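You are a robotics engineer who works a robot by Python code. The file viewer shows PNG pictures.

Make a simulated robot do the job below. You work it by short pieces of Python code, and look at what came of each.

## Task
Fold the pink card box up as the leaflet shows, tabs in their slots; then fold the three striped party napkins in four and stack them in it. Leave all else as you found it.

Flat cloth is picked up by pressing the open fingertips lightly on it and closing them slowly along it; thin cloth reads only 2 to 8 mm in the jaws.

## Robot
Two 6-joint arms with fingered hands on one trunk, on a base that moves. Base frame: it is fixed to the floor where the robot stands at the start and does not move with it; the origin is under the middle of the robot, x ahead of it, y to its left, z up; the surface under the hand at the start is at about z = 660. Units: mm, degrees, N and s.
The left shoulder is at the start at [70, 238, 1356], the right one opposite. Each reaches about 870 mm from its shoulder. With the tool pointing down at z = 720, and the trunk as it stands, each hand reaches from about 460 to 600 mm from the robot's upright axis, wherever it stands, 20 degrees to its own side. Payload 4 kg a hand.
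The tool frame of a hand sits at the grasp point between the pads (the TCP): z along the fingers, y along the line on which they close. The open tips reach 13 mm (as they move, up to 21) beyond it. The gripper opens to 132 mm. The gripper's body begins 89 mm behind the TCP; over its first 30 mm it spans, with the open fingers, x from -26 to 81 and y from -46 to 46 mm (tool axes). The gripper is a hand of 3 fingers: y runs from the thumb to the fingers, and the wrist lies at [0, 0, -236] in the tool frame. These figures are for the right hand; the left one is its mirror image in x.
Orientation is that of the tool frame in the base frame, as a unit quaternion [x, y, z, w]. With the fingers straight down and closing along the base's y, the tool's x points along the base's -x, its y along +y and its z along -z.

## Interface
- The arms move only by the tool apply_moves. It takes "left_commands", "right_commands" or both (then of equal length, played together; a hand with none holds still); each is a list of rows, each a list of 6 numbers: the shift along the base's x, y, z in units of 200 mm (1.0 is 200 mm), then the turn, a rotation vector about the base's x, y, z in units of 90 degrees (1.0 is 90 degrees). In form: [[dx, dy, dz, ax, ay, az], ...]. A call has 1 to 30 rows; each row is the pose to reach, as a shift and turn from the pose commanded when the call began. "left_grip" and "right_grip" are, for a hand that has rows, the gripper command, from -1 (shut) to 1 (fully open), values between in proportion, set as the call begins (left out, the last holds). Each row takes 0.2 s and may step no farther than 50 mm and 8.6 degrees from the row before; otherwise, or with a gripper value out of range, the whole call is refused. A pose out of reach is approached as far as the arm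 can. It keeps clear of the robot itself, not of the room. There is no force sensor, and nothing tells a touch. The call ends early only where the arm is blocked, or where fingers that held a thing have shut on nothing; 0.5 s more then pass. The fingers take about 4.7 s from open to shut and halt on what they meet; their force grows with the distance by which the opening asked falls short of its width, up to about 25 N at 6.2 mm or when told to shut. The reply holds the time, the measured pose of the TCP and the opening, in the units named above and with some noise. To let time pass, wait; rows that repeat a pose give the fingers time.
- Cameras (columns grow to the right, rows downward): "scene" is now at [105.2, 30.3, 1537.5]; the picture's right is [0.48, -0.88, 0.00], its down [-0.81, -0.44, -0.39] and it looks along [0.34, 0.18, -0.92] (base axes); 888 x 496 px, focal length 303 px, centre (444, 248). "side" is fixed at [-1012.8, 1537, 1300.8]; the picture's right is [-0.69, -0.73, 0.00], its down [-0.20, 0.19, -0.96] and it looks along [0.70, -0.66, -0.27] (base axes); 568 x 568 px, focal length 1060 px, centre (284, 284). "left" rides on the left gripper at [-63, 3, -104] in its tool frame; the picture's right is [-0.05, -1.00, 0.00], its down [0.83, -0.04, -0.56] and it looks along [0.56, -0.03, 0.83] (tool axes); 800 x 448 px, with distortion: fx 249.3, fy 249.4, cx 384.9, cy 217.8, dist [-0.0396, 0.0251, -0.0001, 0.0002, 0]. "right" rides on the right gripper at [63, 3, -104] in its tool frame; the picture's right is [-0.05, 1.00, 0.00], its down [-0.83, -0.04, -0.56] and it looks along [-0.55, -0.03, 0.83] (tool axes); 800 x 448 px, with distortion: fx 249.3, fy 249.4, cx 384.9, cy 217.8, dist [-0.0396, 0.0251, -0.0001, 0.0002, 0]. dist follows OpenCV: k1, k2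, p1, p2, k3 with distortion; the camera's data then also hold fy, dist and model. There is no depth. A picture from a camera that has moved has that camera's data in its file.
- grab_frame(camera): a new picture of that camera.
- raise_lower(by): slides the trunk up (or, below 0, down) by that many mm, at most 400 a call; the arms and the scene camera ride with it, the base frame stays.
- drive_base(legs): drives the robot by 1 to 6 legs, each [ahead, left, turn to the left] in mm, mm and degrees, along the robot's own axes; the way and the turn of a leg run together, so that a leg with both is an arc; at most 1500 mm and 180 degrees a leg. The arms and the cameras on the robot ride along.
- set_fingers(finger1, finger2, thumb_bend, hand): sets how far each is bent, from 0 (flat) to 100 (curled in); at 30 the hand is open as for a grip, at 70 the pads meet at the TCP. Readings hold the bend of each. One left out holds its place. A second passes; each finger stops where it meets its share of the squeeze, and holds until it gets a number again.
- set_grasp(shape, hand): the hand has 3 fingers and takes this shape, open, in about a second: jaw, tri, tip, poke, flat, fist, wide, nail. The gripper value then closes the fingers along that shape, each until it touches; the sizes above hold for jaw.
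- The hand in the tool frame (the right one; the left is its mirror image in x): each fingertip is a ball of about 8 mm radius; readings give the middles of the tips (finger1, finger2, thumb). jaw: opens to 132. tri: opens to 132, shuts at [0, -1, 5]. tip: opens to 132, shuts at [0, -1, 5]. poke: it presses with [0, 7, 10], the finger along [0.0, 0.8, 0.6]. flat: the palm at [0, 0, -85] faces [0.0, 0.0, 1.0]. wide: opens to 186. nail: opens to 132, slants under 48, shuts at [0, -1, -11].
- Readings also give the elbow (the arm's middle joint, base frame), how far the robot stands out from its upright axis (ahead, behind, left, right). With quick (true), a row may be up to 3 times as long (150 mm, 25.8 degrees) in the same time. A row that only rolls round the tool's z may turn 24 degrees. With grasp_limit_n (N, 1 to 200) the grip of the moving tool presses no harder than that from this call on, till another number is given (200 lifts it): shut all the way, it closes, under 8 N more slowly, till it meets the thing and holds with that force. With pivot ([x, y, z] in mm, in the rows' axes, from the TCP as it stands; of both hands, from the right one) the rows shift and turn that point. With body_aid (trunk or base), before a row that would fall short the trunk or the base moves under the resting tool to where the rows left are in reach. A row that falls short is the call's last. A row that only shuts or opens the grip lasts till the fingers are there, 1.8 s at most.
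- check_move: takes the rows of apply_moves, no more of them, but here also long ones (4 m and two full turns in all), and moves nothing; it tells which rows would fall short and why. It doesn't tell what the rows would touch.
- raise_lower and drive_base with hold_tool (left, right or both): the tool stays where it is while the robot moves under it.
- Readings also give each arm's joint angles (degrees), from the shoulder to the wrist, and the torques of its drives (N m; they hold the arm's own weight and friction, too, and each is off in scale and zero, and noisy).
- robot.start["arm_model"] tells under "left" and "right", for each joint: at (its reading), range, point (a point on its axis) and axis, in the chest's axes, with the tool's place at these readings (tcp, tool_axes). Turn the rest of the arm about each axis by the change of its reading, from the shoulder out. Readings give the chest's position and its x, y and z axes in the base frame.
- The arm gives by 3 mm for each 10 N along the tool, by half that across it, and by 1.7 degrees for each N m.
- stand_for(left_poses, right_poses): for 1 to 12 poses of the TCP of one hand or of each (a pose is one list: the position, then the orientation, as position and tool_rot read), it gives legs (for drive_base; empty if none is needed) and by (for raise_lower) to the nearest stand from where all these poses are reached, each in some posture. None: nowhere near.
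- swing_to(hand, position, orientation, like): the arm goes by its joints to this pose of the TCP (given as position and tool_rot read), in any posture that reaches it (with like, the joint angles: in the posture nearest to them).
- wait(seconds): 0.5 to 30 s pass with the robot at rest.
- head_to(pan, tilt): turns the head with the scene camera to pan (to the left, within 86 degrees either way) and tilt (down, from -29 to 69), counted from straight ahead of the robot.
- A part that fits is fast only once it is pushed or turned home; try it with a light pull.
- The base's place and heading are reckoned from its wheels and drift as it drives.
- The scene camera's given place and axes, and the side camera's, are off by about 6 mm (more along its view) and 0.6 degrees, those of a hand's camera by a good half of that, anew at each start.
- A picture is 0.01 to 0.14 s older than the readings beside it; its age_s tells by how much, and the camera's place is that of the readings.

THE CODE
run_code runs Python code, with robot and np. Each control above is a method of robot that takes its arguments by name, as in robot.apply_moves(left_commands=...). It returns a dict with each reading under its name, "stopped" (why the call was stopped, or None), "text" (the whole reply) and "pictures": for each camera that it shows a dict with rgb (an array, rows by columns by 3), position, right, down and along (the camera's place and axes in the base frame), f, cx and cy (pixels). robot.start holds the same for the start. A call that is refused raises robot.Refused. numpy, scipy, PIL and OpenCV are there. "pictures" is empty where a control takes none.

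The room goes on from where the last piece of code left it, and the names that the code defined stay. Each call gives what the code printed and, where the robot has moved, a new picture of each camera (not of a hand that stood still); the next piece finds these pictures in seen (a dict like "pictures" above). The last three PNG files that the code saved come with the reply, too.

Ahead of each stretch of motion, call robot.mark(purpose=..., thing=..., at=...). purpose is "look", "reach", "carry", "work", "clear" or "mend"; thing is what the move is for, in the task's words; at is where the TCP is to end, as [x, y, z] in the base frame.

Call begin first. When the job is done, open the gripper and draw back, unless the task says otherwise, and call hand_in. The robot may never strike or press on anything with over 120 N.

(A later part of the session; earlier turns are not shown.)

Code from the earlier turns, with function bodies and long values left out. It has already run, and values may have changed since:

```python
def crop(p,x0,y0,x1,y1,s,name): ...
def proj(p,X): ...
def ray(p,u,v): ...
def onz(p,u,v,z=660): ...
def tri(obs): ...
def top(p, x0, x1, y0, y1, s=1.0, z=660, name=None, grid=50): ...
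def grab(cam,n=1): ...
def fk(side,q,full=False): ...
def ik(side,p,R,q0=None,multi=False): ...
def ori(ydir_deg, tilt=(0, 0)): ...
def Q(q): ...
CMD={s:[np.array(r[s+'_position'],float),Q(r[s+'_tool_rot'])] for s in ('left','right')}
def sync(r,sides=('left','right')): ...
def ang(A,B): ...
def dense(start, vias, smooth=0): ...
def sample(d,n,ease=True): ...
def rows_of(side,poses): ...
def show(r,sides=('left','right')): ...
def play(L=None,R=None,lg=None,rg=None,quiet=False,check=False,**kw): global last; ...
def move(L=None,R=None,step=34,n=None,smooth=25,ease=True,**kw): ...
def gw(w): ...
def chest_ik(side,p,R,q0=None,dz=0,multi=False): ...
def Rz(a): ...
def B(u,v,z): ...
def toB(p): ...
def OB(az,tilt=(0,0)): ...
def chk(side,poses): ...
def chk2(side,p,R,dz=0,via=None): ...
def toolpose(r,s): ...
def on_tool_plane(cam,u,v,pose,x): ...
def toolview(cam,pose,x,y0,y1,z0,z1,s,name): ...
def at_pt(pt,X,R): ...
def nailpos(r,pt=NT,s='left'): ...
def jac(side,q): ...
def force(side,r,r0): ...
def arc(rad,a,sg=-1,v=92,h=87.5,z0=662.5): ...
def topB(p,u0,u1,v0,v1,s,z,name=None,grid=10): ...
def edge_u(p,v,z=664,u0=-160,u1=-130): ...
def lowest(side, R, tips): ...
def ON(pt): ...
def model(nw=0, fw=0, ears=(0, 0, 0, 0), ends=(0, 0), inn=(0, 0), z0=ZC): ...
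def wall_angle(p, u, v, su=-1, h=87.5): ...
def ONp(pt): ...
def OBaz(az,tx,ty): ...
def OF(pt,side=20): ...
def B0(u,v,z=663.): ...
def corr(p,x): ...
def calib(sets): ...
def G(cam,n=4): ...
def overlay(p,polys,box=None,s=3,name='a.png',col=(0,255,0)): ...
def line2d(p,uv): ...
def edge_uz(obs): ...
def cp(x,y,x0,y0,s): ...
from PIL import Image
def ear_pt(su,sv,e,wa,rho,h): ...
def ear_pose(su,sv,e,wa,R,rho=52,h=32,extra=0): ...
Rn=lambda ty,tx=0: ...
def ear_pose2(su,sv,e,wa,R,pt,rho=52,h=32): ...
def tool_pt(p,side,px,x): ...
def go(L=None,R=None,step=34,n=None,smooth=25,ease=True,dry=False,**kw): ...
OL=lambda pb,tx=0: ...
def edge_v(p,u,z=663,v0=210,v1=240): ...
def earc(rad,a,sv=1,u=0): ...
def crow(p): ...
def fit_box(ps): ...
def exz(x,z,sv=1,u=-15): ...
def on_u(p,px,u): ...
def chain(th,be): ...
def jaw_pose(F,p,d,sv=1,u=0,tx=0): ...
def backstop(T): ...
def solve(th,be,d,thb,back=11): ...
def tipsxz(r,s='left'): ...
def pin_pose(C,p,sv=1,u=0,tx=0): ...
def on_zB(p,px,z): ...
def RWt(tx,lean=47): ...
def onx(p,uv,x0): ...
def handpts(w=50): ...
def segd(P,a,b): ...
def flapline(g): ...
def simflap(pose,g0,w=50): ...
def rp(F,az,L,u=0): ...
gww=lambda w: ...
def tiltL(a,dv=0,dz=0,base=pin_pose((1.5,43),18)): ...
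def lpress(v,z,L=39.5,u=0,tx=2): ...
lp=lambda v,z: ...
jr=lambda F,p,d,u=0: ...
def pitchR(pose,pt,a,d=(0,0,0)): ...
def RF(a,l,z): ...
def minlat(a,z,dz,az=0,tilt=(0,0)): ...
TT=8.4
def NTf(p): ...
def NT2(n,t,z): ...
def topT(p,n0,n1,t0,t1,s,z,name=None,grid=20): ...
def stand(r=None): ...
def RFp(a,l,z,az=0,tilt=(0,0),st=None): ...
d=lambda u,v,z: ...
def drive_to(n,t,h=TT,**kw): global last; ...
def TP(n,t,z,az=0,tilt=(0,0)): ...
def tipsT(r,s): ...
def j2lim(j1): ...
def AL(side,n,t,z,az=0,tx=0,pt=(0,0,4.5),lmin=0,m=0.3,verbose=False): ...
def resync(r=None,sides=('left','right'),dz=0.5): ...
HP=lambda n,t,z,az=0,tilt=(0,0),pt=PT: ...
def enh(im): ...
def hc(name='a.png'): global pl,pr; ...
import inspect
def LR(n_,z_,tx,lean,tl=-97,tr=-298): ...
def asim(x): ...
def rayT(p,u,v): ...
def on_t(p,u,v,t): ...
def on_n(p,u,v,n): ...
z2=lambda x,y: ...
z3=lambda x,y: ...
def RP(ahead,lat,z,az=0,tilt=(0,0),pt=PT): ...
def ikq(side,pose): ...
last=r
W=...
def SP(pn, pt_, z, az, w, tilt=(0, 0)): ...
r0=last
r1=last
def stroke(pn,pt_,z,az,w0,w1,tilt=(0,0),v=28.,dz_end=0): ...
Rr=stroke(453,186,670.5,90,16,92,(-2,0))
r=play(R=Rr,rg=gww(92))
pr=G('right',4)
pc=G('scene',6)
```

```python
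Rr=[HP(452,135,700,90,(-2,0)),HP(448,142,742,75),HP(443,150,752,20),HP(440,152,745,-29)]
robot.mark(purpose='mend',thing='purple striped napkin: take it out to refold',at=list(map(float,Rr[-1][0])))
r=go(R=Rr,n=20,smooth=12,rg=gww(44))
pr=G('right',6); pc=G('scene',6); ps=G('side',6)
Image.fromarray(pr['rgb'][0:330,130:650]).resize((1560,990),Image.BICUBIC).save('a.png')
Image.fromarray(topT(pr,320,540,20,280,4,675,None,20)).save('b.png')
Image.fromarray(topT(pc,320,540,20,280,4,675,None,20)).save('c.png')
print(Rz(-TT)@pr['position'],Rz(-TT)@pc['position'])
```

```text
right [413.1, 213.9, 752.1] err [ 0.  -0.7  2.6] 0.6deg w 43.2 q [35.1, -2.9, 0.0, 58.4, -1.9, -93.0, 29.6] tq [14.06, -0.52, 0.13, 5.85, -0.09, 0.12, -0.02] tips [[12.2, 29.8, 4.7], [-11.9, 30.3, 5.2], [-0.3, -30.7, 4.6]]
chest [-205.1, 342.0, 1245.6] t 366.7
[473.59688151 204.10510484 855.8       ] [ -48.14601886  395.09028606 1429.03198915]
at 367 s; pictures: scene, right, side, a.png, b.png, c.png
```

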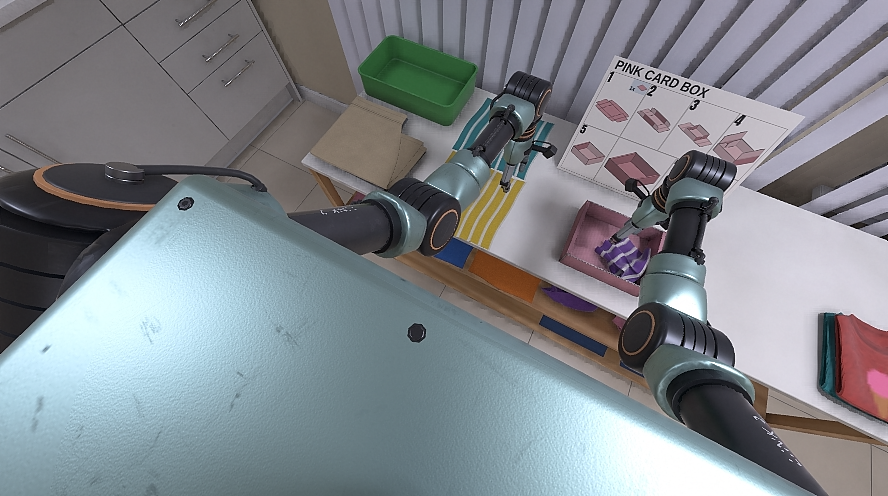

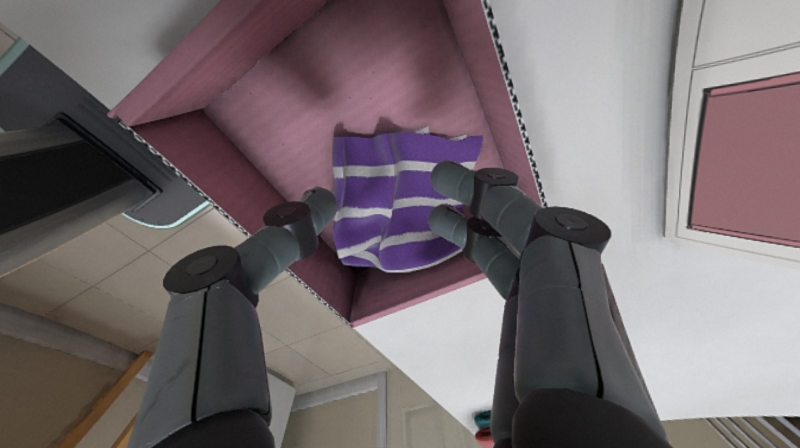

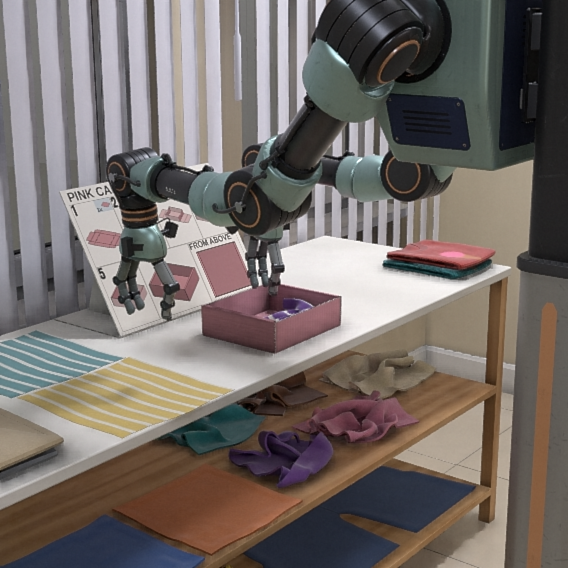

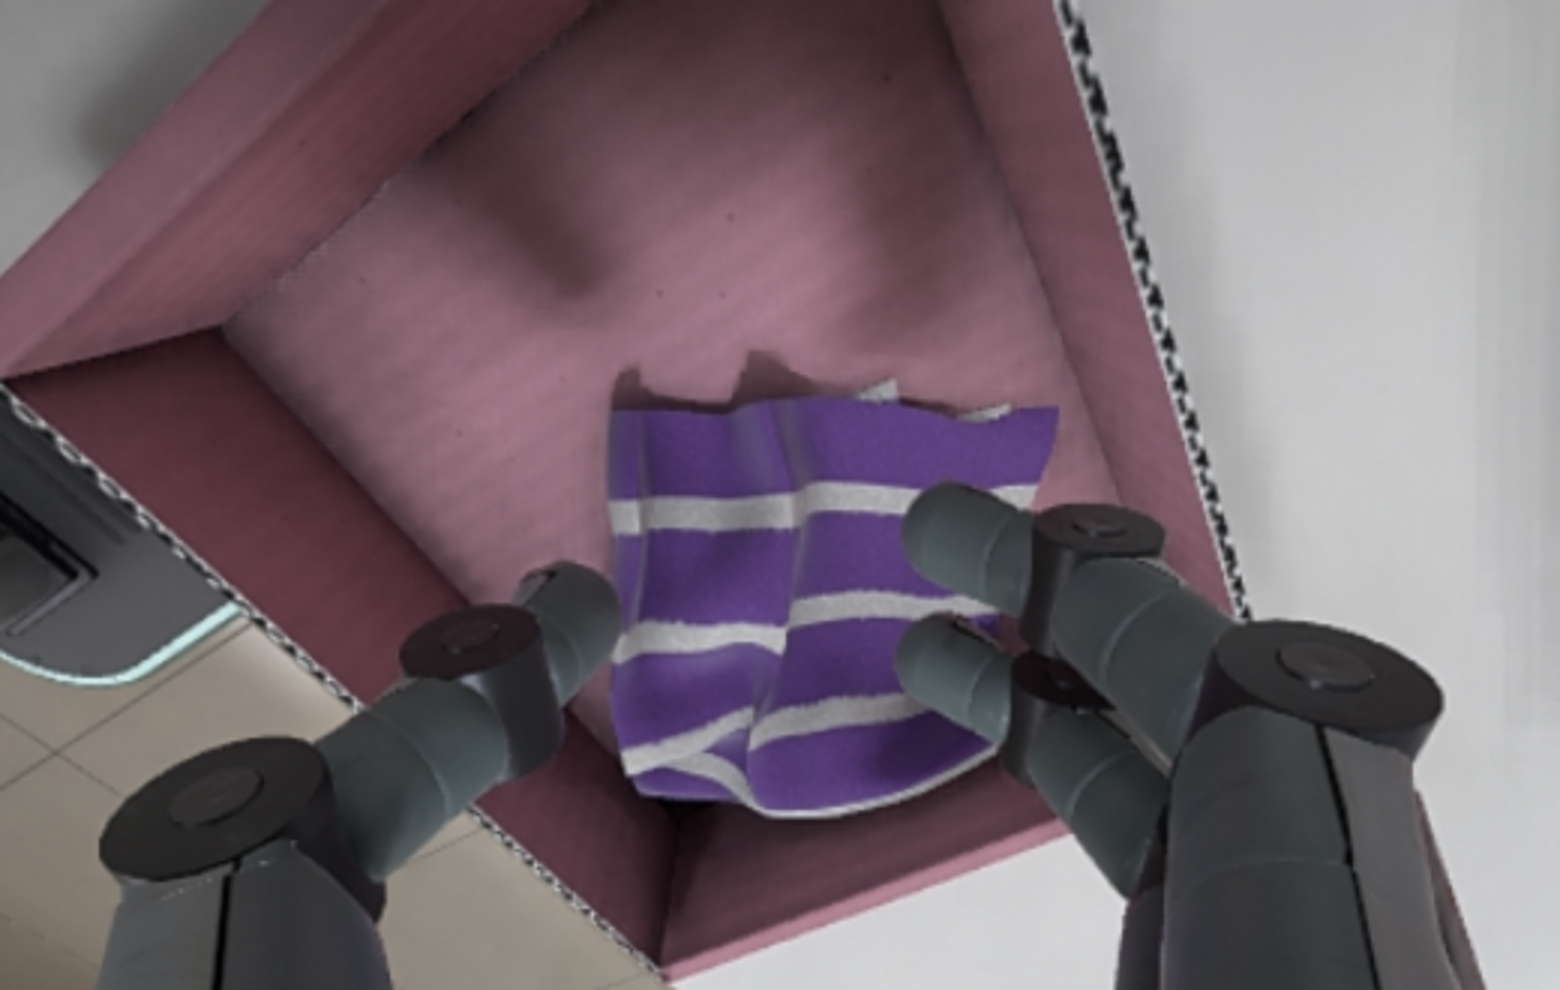

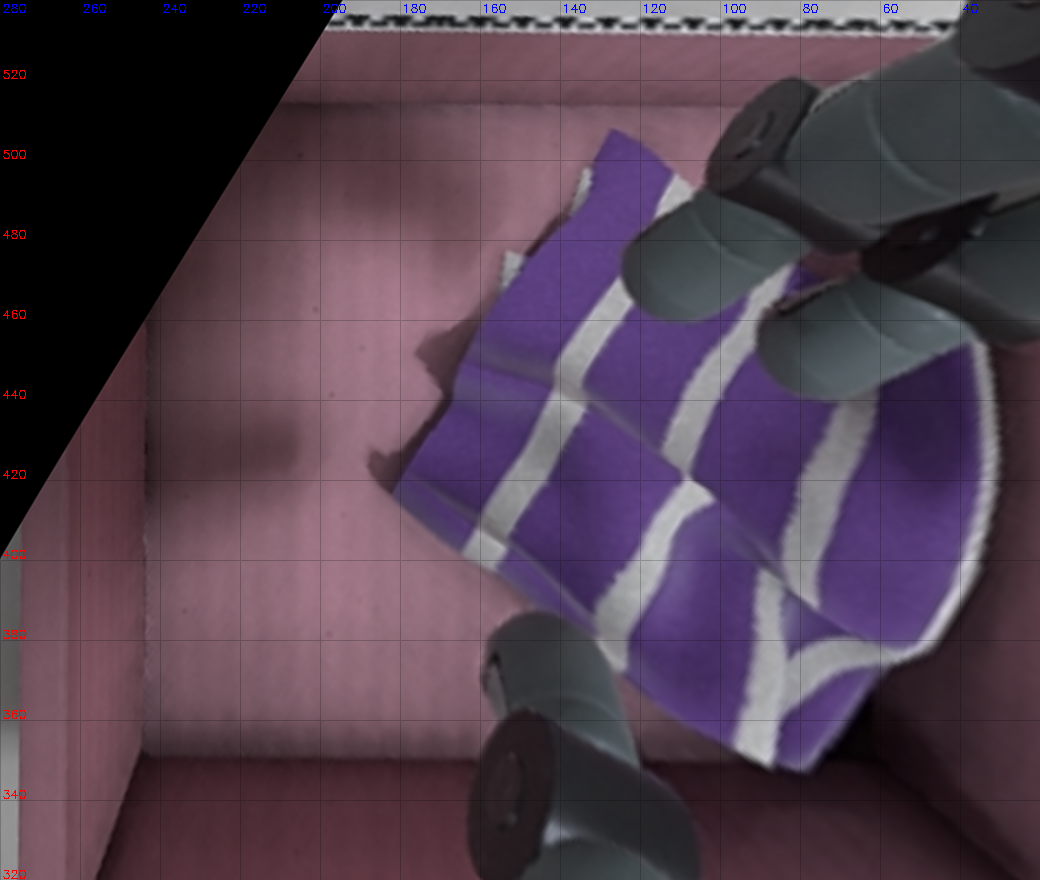

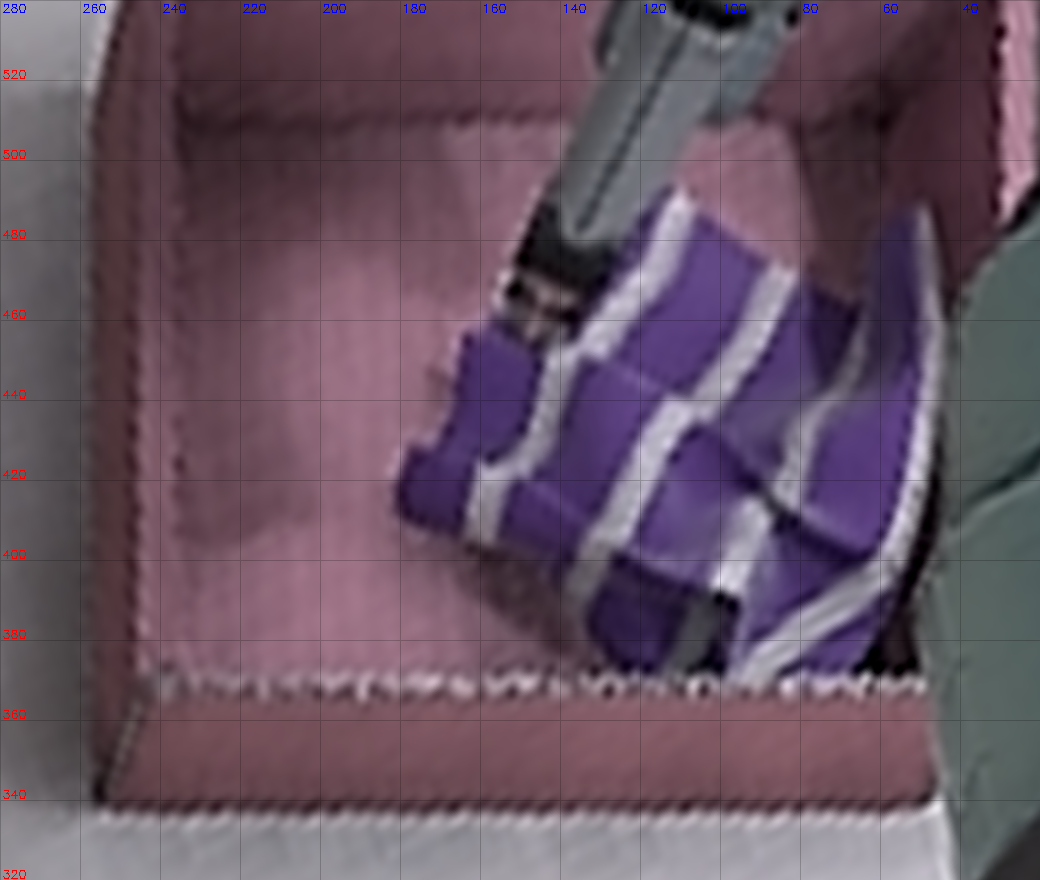

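```python
Rr=[HP(440,147,700,-26),HP(440,147,671.3,-26)]
robot.mark(purpose='mend',thing='purple striped napkin: take it out to refold',at=list(map(float,Rr[-1][0])))
r0=last
r=go(R=Rr,n=7,smooth=8)
print(tipsT(r,'right'), force('right',r,r0))
pa=G('right',3)
r=play(R=[CMD['right']]*2,rg=-1,grasp_limit_n=7)
if r['right_width']>9: r=robot.wait(seconds=0.8); last=r; show(r,['right'])
pr=G('right',3)
Image.fromarray(np.vstack([pa['rgb'][0:330,130:650],pr['rgb'][0:330,130:650]])).resize((1040,1320),Image.BICUBIC).save('a.png')
```

```text
right [414.2, 209.0, 680.1] err [ 0.4 -0.7  4.3] 0.8deg w 43.5 q [39.0, -2.0, 0.0, 38.5, -0.9, -77.0, 26.5] tq [12.78, -0.17, 0.08, 4.94, 0.05, 0.01, -0.07] tips [[12.2, 29.8, 4.7], [-11.9, 30.3, 5.2], [-0.3, -30.7, 4.6]]
chest [-205.9, 342.1, 1245.7] t 368.7
[[472.5, 144.3, 675.6], [462.4, 122.4, 674.8], [412.6, 159.4, 675.4]] [0.5 0.3 2.1]
right [415.2, 209.0, 681.2] err [ 1.4 -0.7  5.4] 0.9deg w 0.0 q [38.8, -2.0, 0.0, 39.0, -1.0, -77.0, 26.5] tq [11.17, -0.79, -0.09, 4.25, 0.07, -0.18, -0.03] tips [[12.6, 7.6, 6.0], [-12.3, 9.2, 6.4], [-0.3, -8.1, 5.0]]
chest [-205.9, 342.2, 1245.6] t 371.2
at 371 s; pictures: scene, right, side, a.png
```

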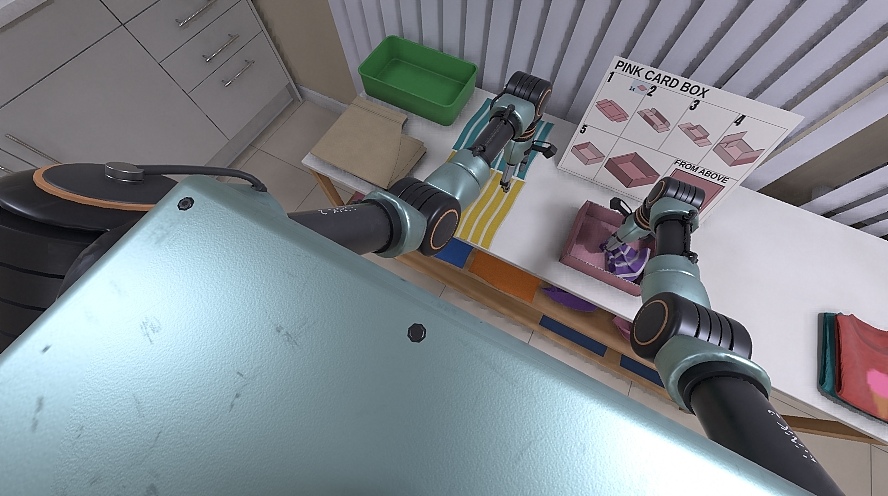

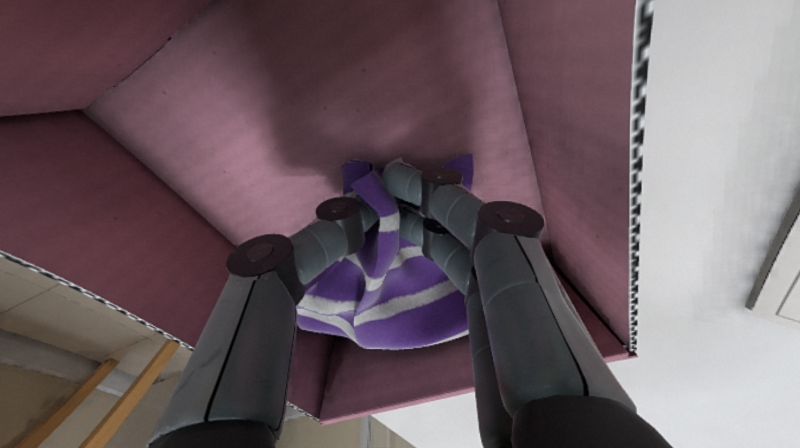

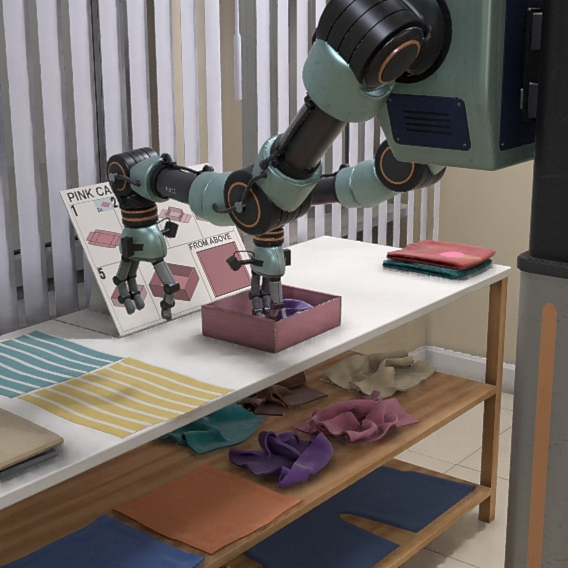

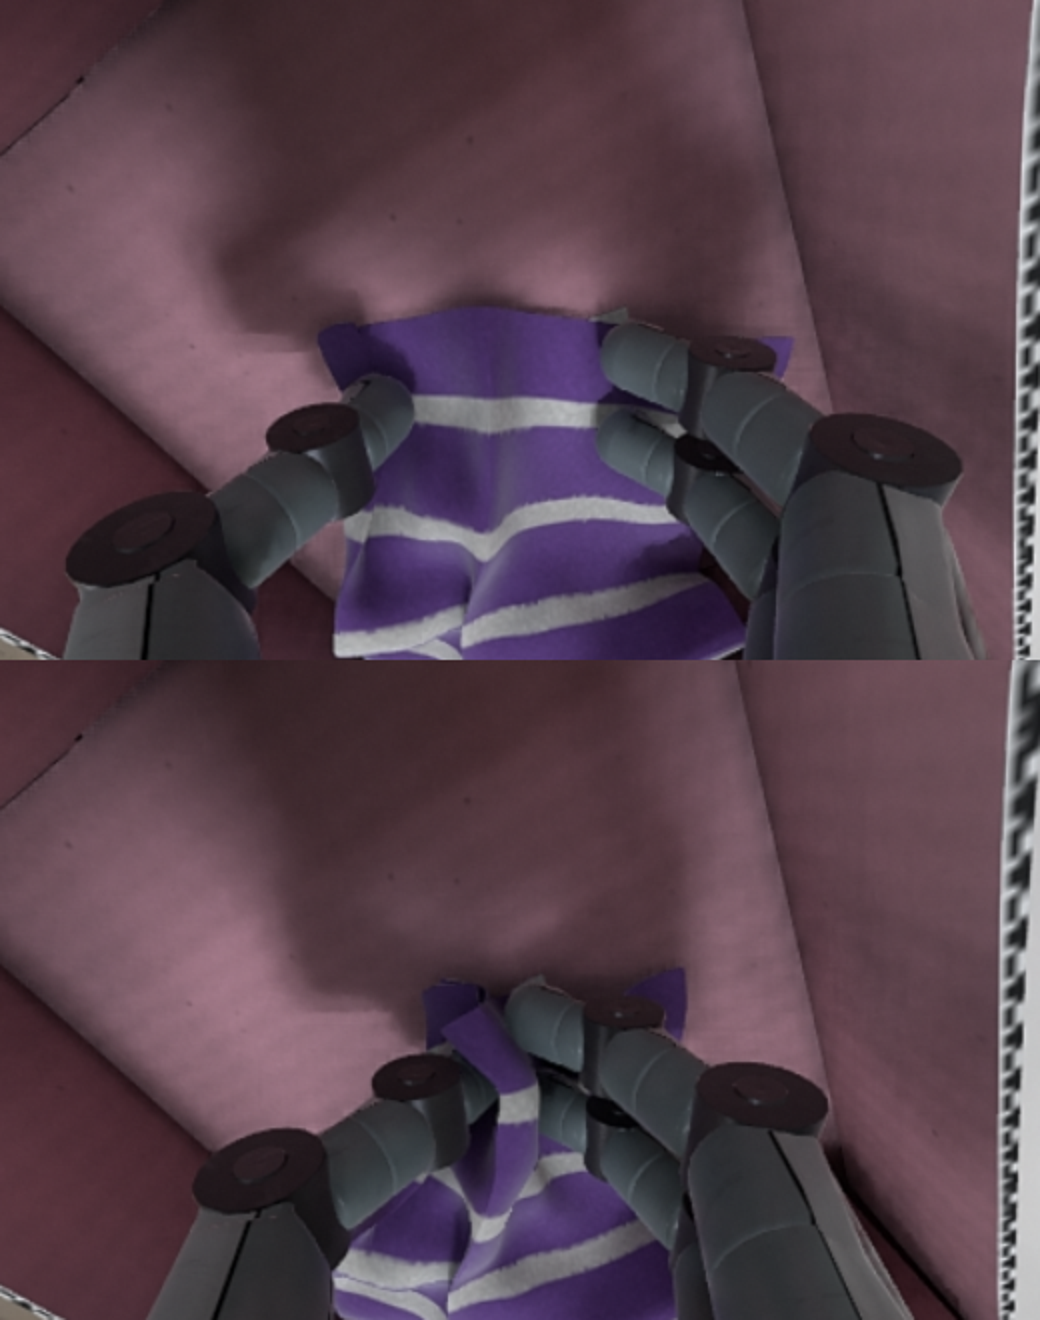

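```python
Rr=[HP(440,147,z_,-26) for z_ in (673,674.5,676,680,688,698,706)]
r=play(R=Rr,grasp_limit_n=7)
pr=G('right',3); ps=G('side',4)
Image.fromarray(pr['rgb'][0:400,130:650]).resize((1300,1000),Image.BICUBIC).save('a.png')
Image.fromarray(ps['rgb'][220:370,180:360]).resize((1080,900),Image.BICUBIC).save('b.png')
```

```text
right [413.5, 209.4, 713.0] err [-0.3 -0.3  2.5] 0.8deg w 0.0 q [36.0, -2.2, 0.0, 49.8, -1.1, -85.2, 26.4] tq [14.21, -0.94, -0.08, 5.87, -0.06, 0.06, 0.01] tips [[12.6, 7.6, 6.0], [-12.3, 9.2, 6.4], [-1.1, -5.5, 4.8]]
chest [-205.2, 342.0, 1245.6] t 373.0
at 373 s; pictures: scene, right, side, a.png, b.png
```

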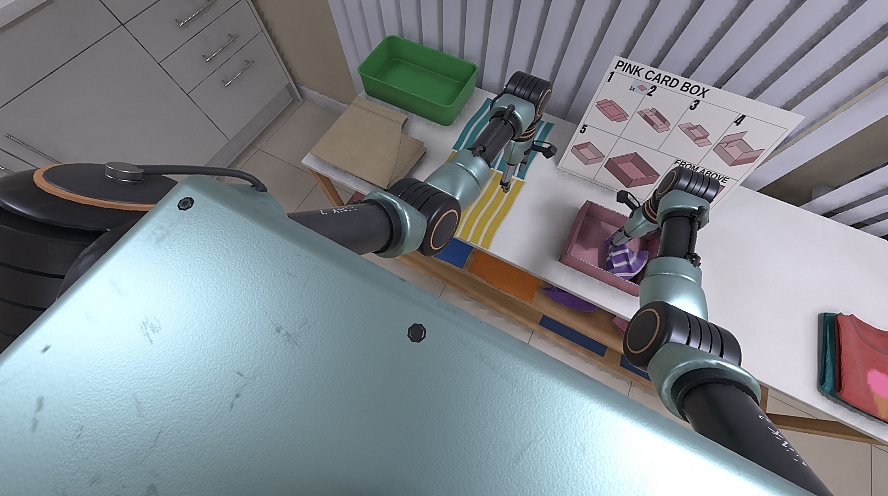

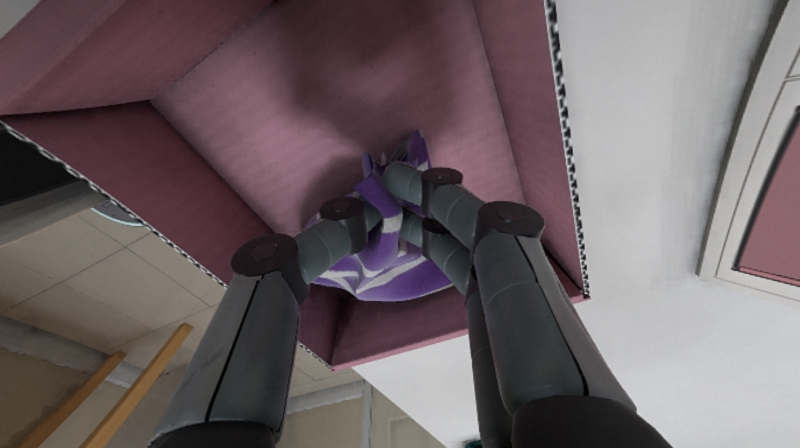

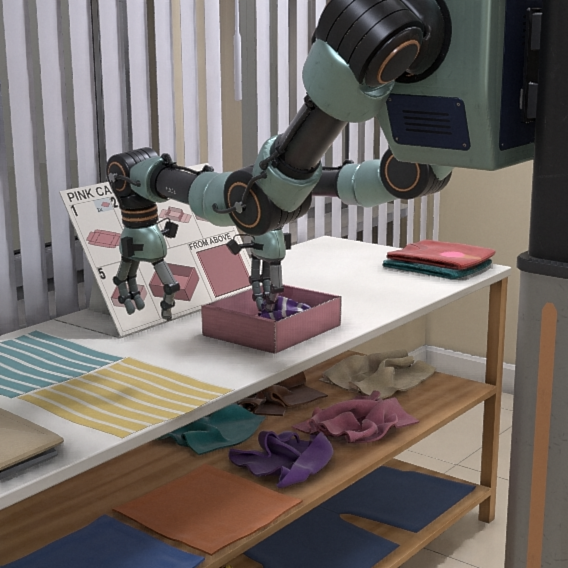

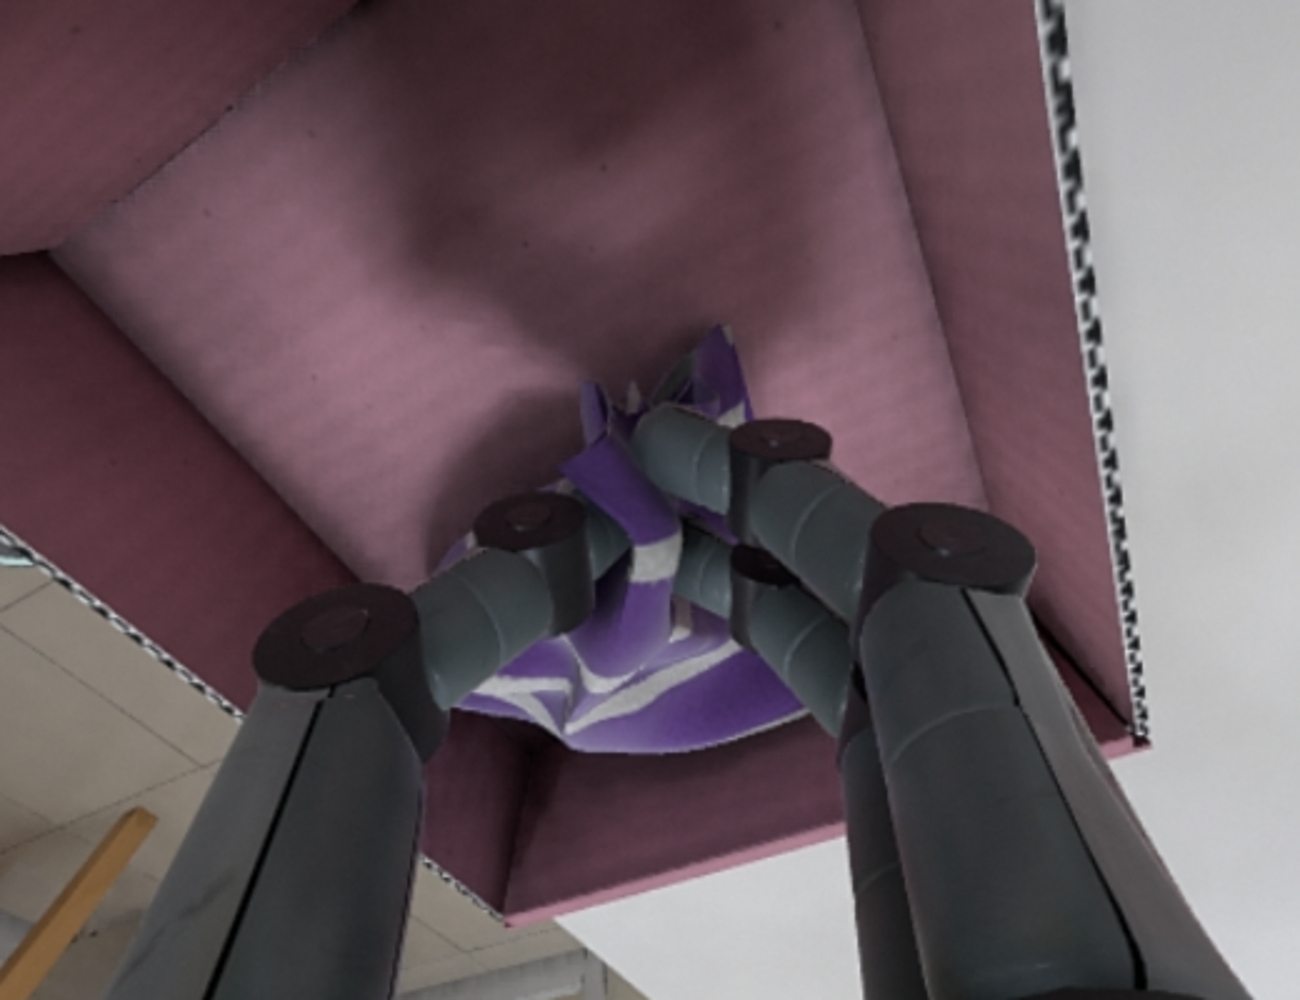

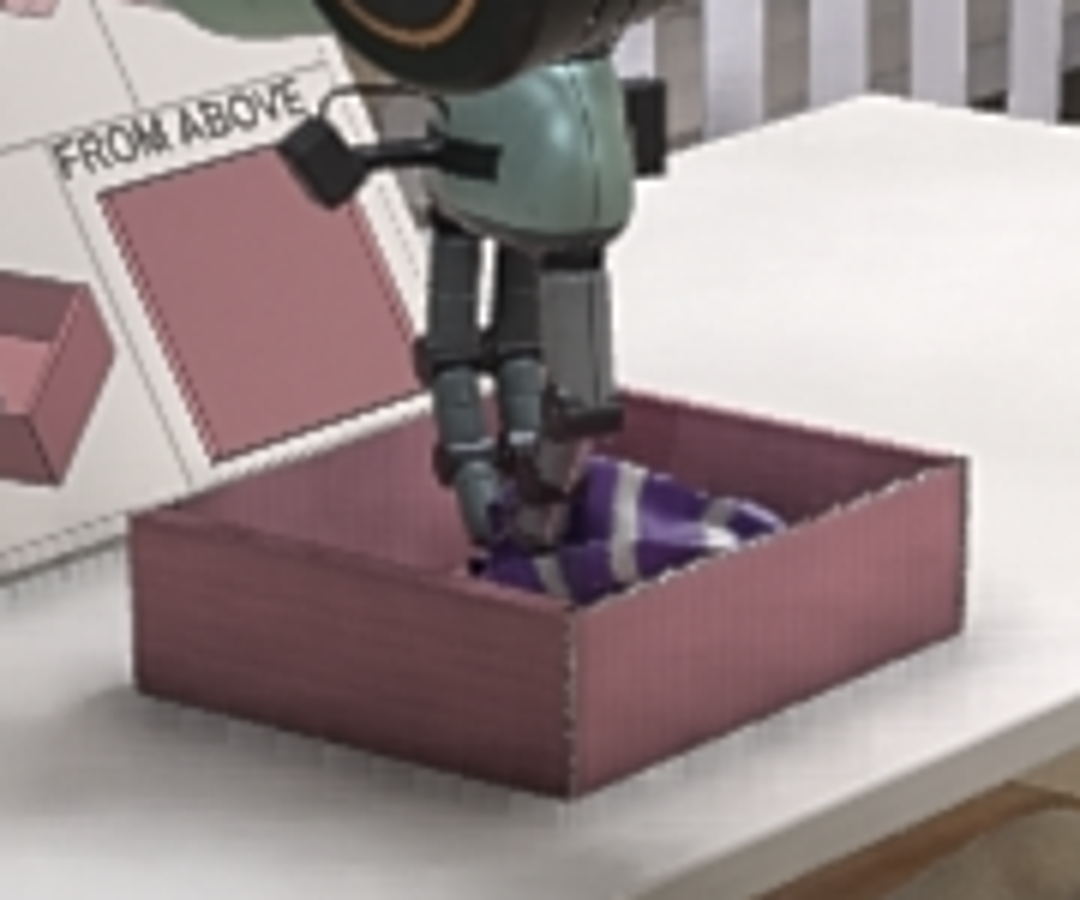

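```python
Rr=[HP(436,140,770,-20,(0,-8)),HP(430,140,860,-8,(-12,-22)),HP(430,140,930,0,(-22,-30))]
print(ikq('right',Rr[-1]))
robot.mark(purpose='mend',thing='purple striped napkin: take it out to refold',at=list(map(float,Rr[-1][0])))
r=go(R=Rr,n=14,smooth=20)
pr=G('right',3); ps=G('side',6); pc=G('scene',4)
Image.fromarray(pr['rgb'][0:400,130:650]).resize((1300,1000),Image.BICUBIC).save('a.png')
Image.fromarray(ps['rgb'][170:370,180:360]).resize((1080,1200),Image.BICUBIC).save('b.png')
Image.fromarray(pc['rgb'][150:310,540:720]).resize((1260,1120),Image.BICUBIC).save('c.png')
```

```text
0 [ 24.  19.   0.  98.  49. -95.  12.] j2m 29
right [404.4, 198.0, 935.9] err [ 0.7 -0.9  2.3] 0.7deg w 0.0 q [24.0, 20.0, 0.0, 98.1, 50.5, -95.3, 12.0] tq [11.4, 3.81, -0.23, 5.22, 0.31, 0.41, -0.06] tips [[12.6, 7.6, 6.0], [-12.3, 9.2, 6.4], [-1.1, -5.5, 4.8]]
chest [-205.3, 341.4, 1245.6] t 377.1
at 377 s; pictures: scene, right, side, a.png, b.png, c.png
```

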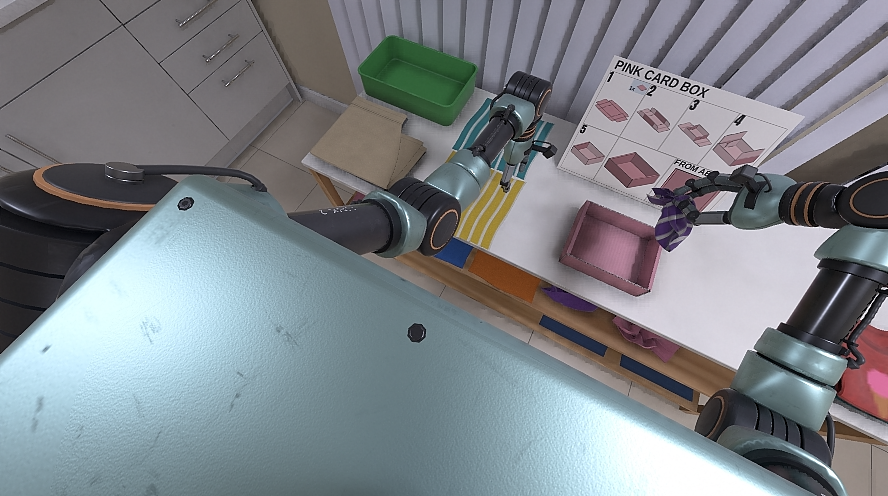

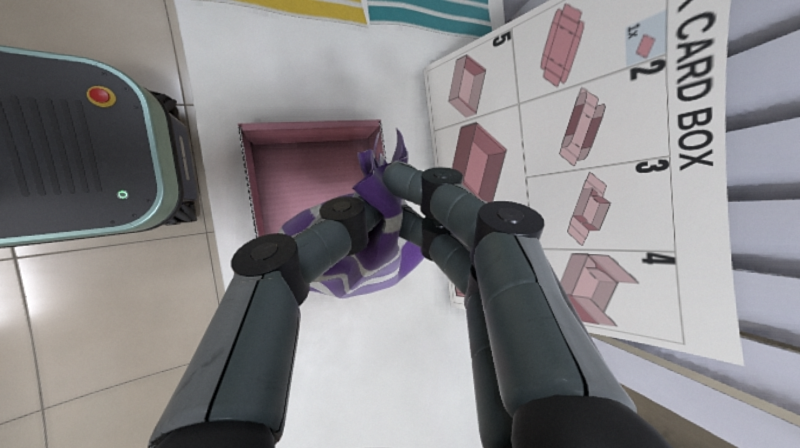

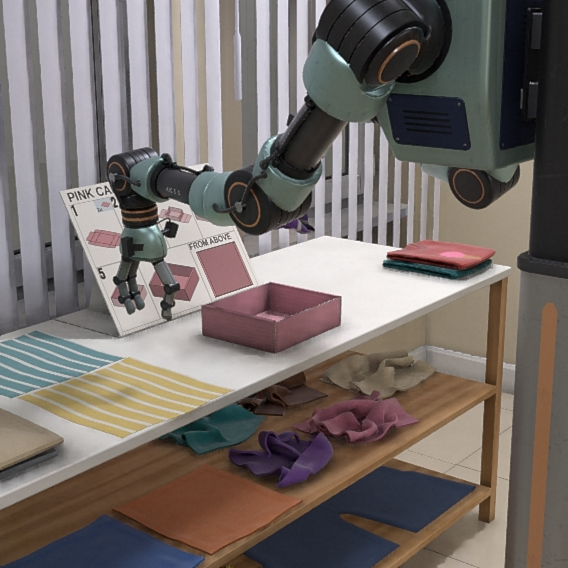

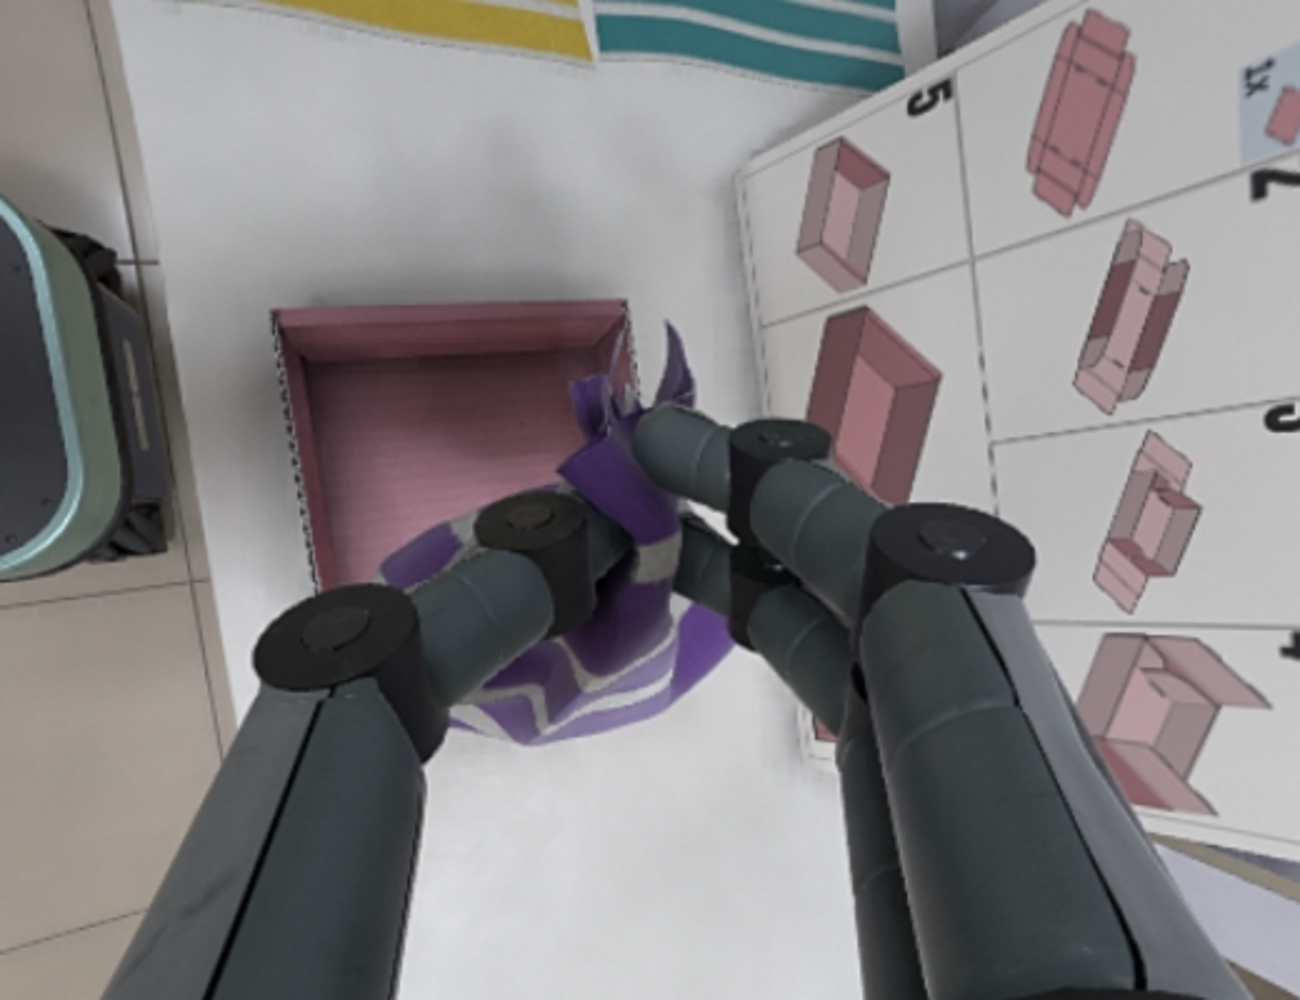

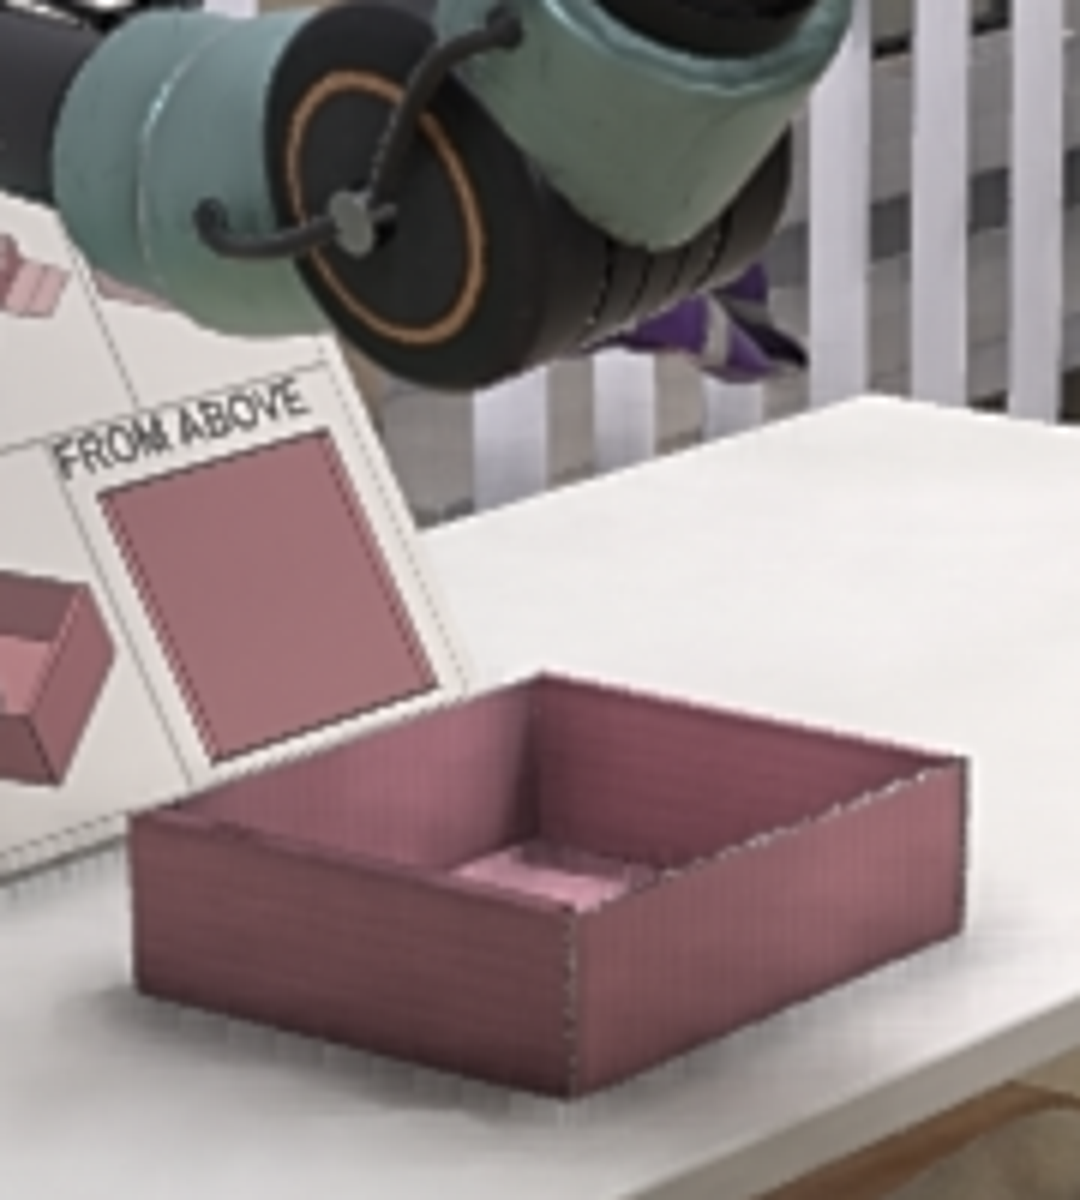

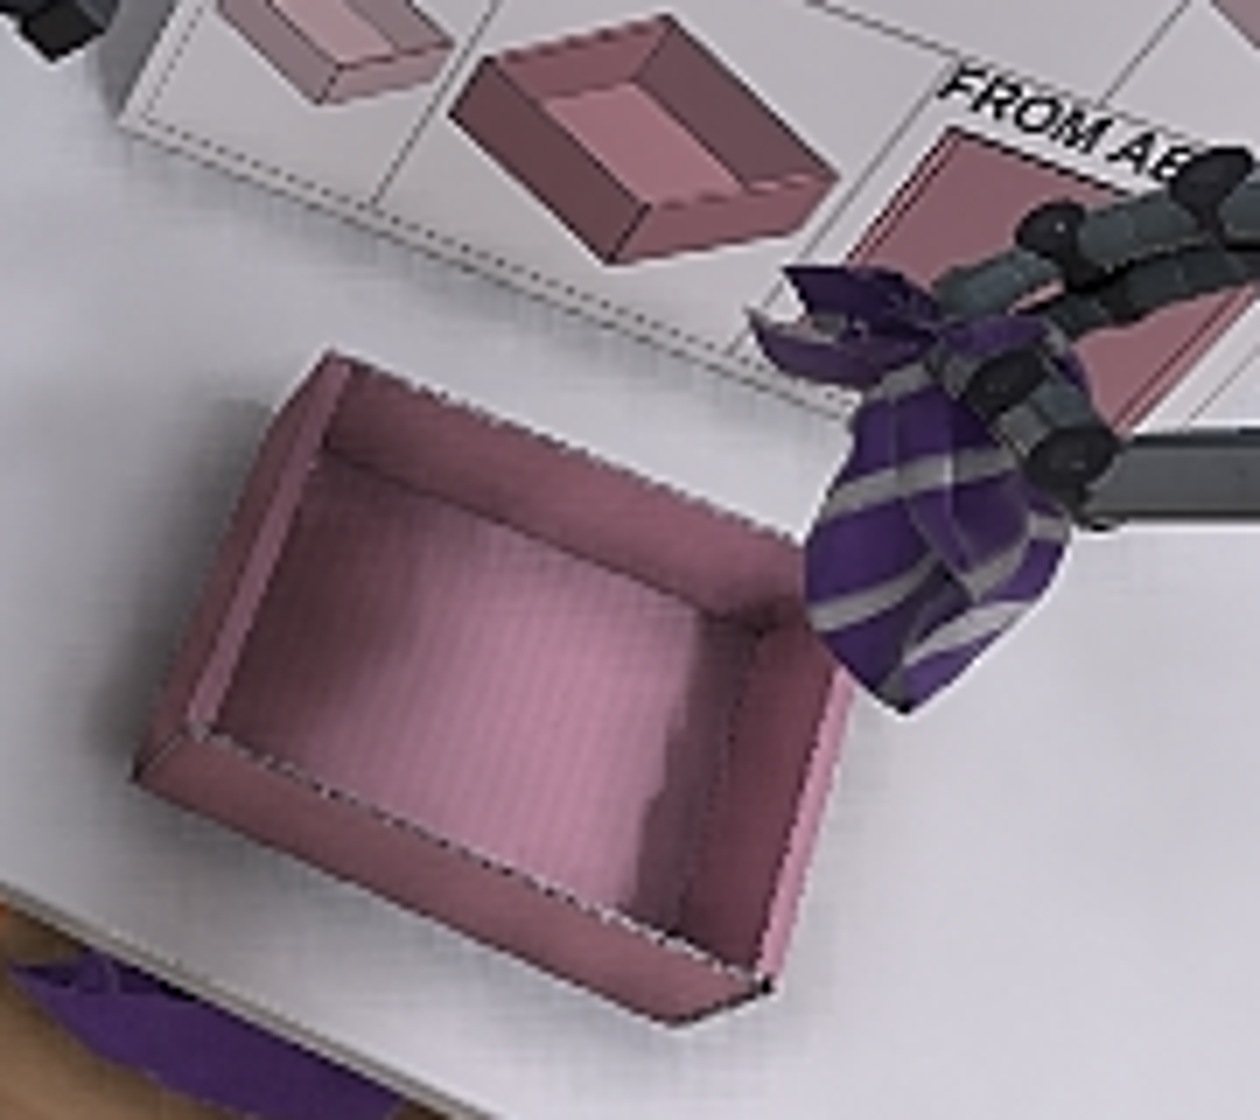

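```python
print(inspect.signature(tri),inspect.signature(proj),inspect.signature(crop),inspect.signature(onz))
pr=G('right',8); pc=G('scene',8)
Image.fromarray(pr['rgb'][110:200,340:430]).resize((900,900),Image.BICUBIC).save('a.png')
Image.fromarray(pc['rgb'][175:225,635:695]).resize((1080,900),Image.BICUBIC).save('b.png')
P,R=toolpose(last,'right')
for a,b in [((397,127.6),(651.7,187.9)),((379.6,130.8),(646.7,193.9))]:
    X=tri([pr,pc],[a,b]) if True else None
    print(X)
```

```text
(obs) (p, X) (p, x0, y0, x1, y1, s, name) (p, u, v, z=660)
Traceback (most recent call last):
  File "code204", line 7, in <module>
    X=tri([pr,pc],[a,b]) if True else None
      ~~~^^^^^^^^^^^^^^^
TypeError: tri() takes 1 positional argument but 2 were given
at 377 s; pictures: a.png, b.png
```

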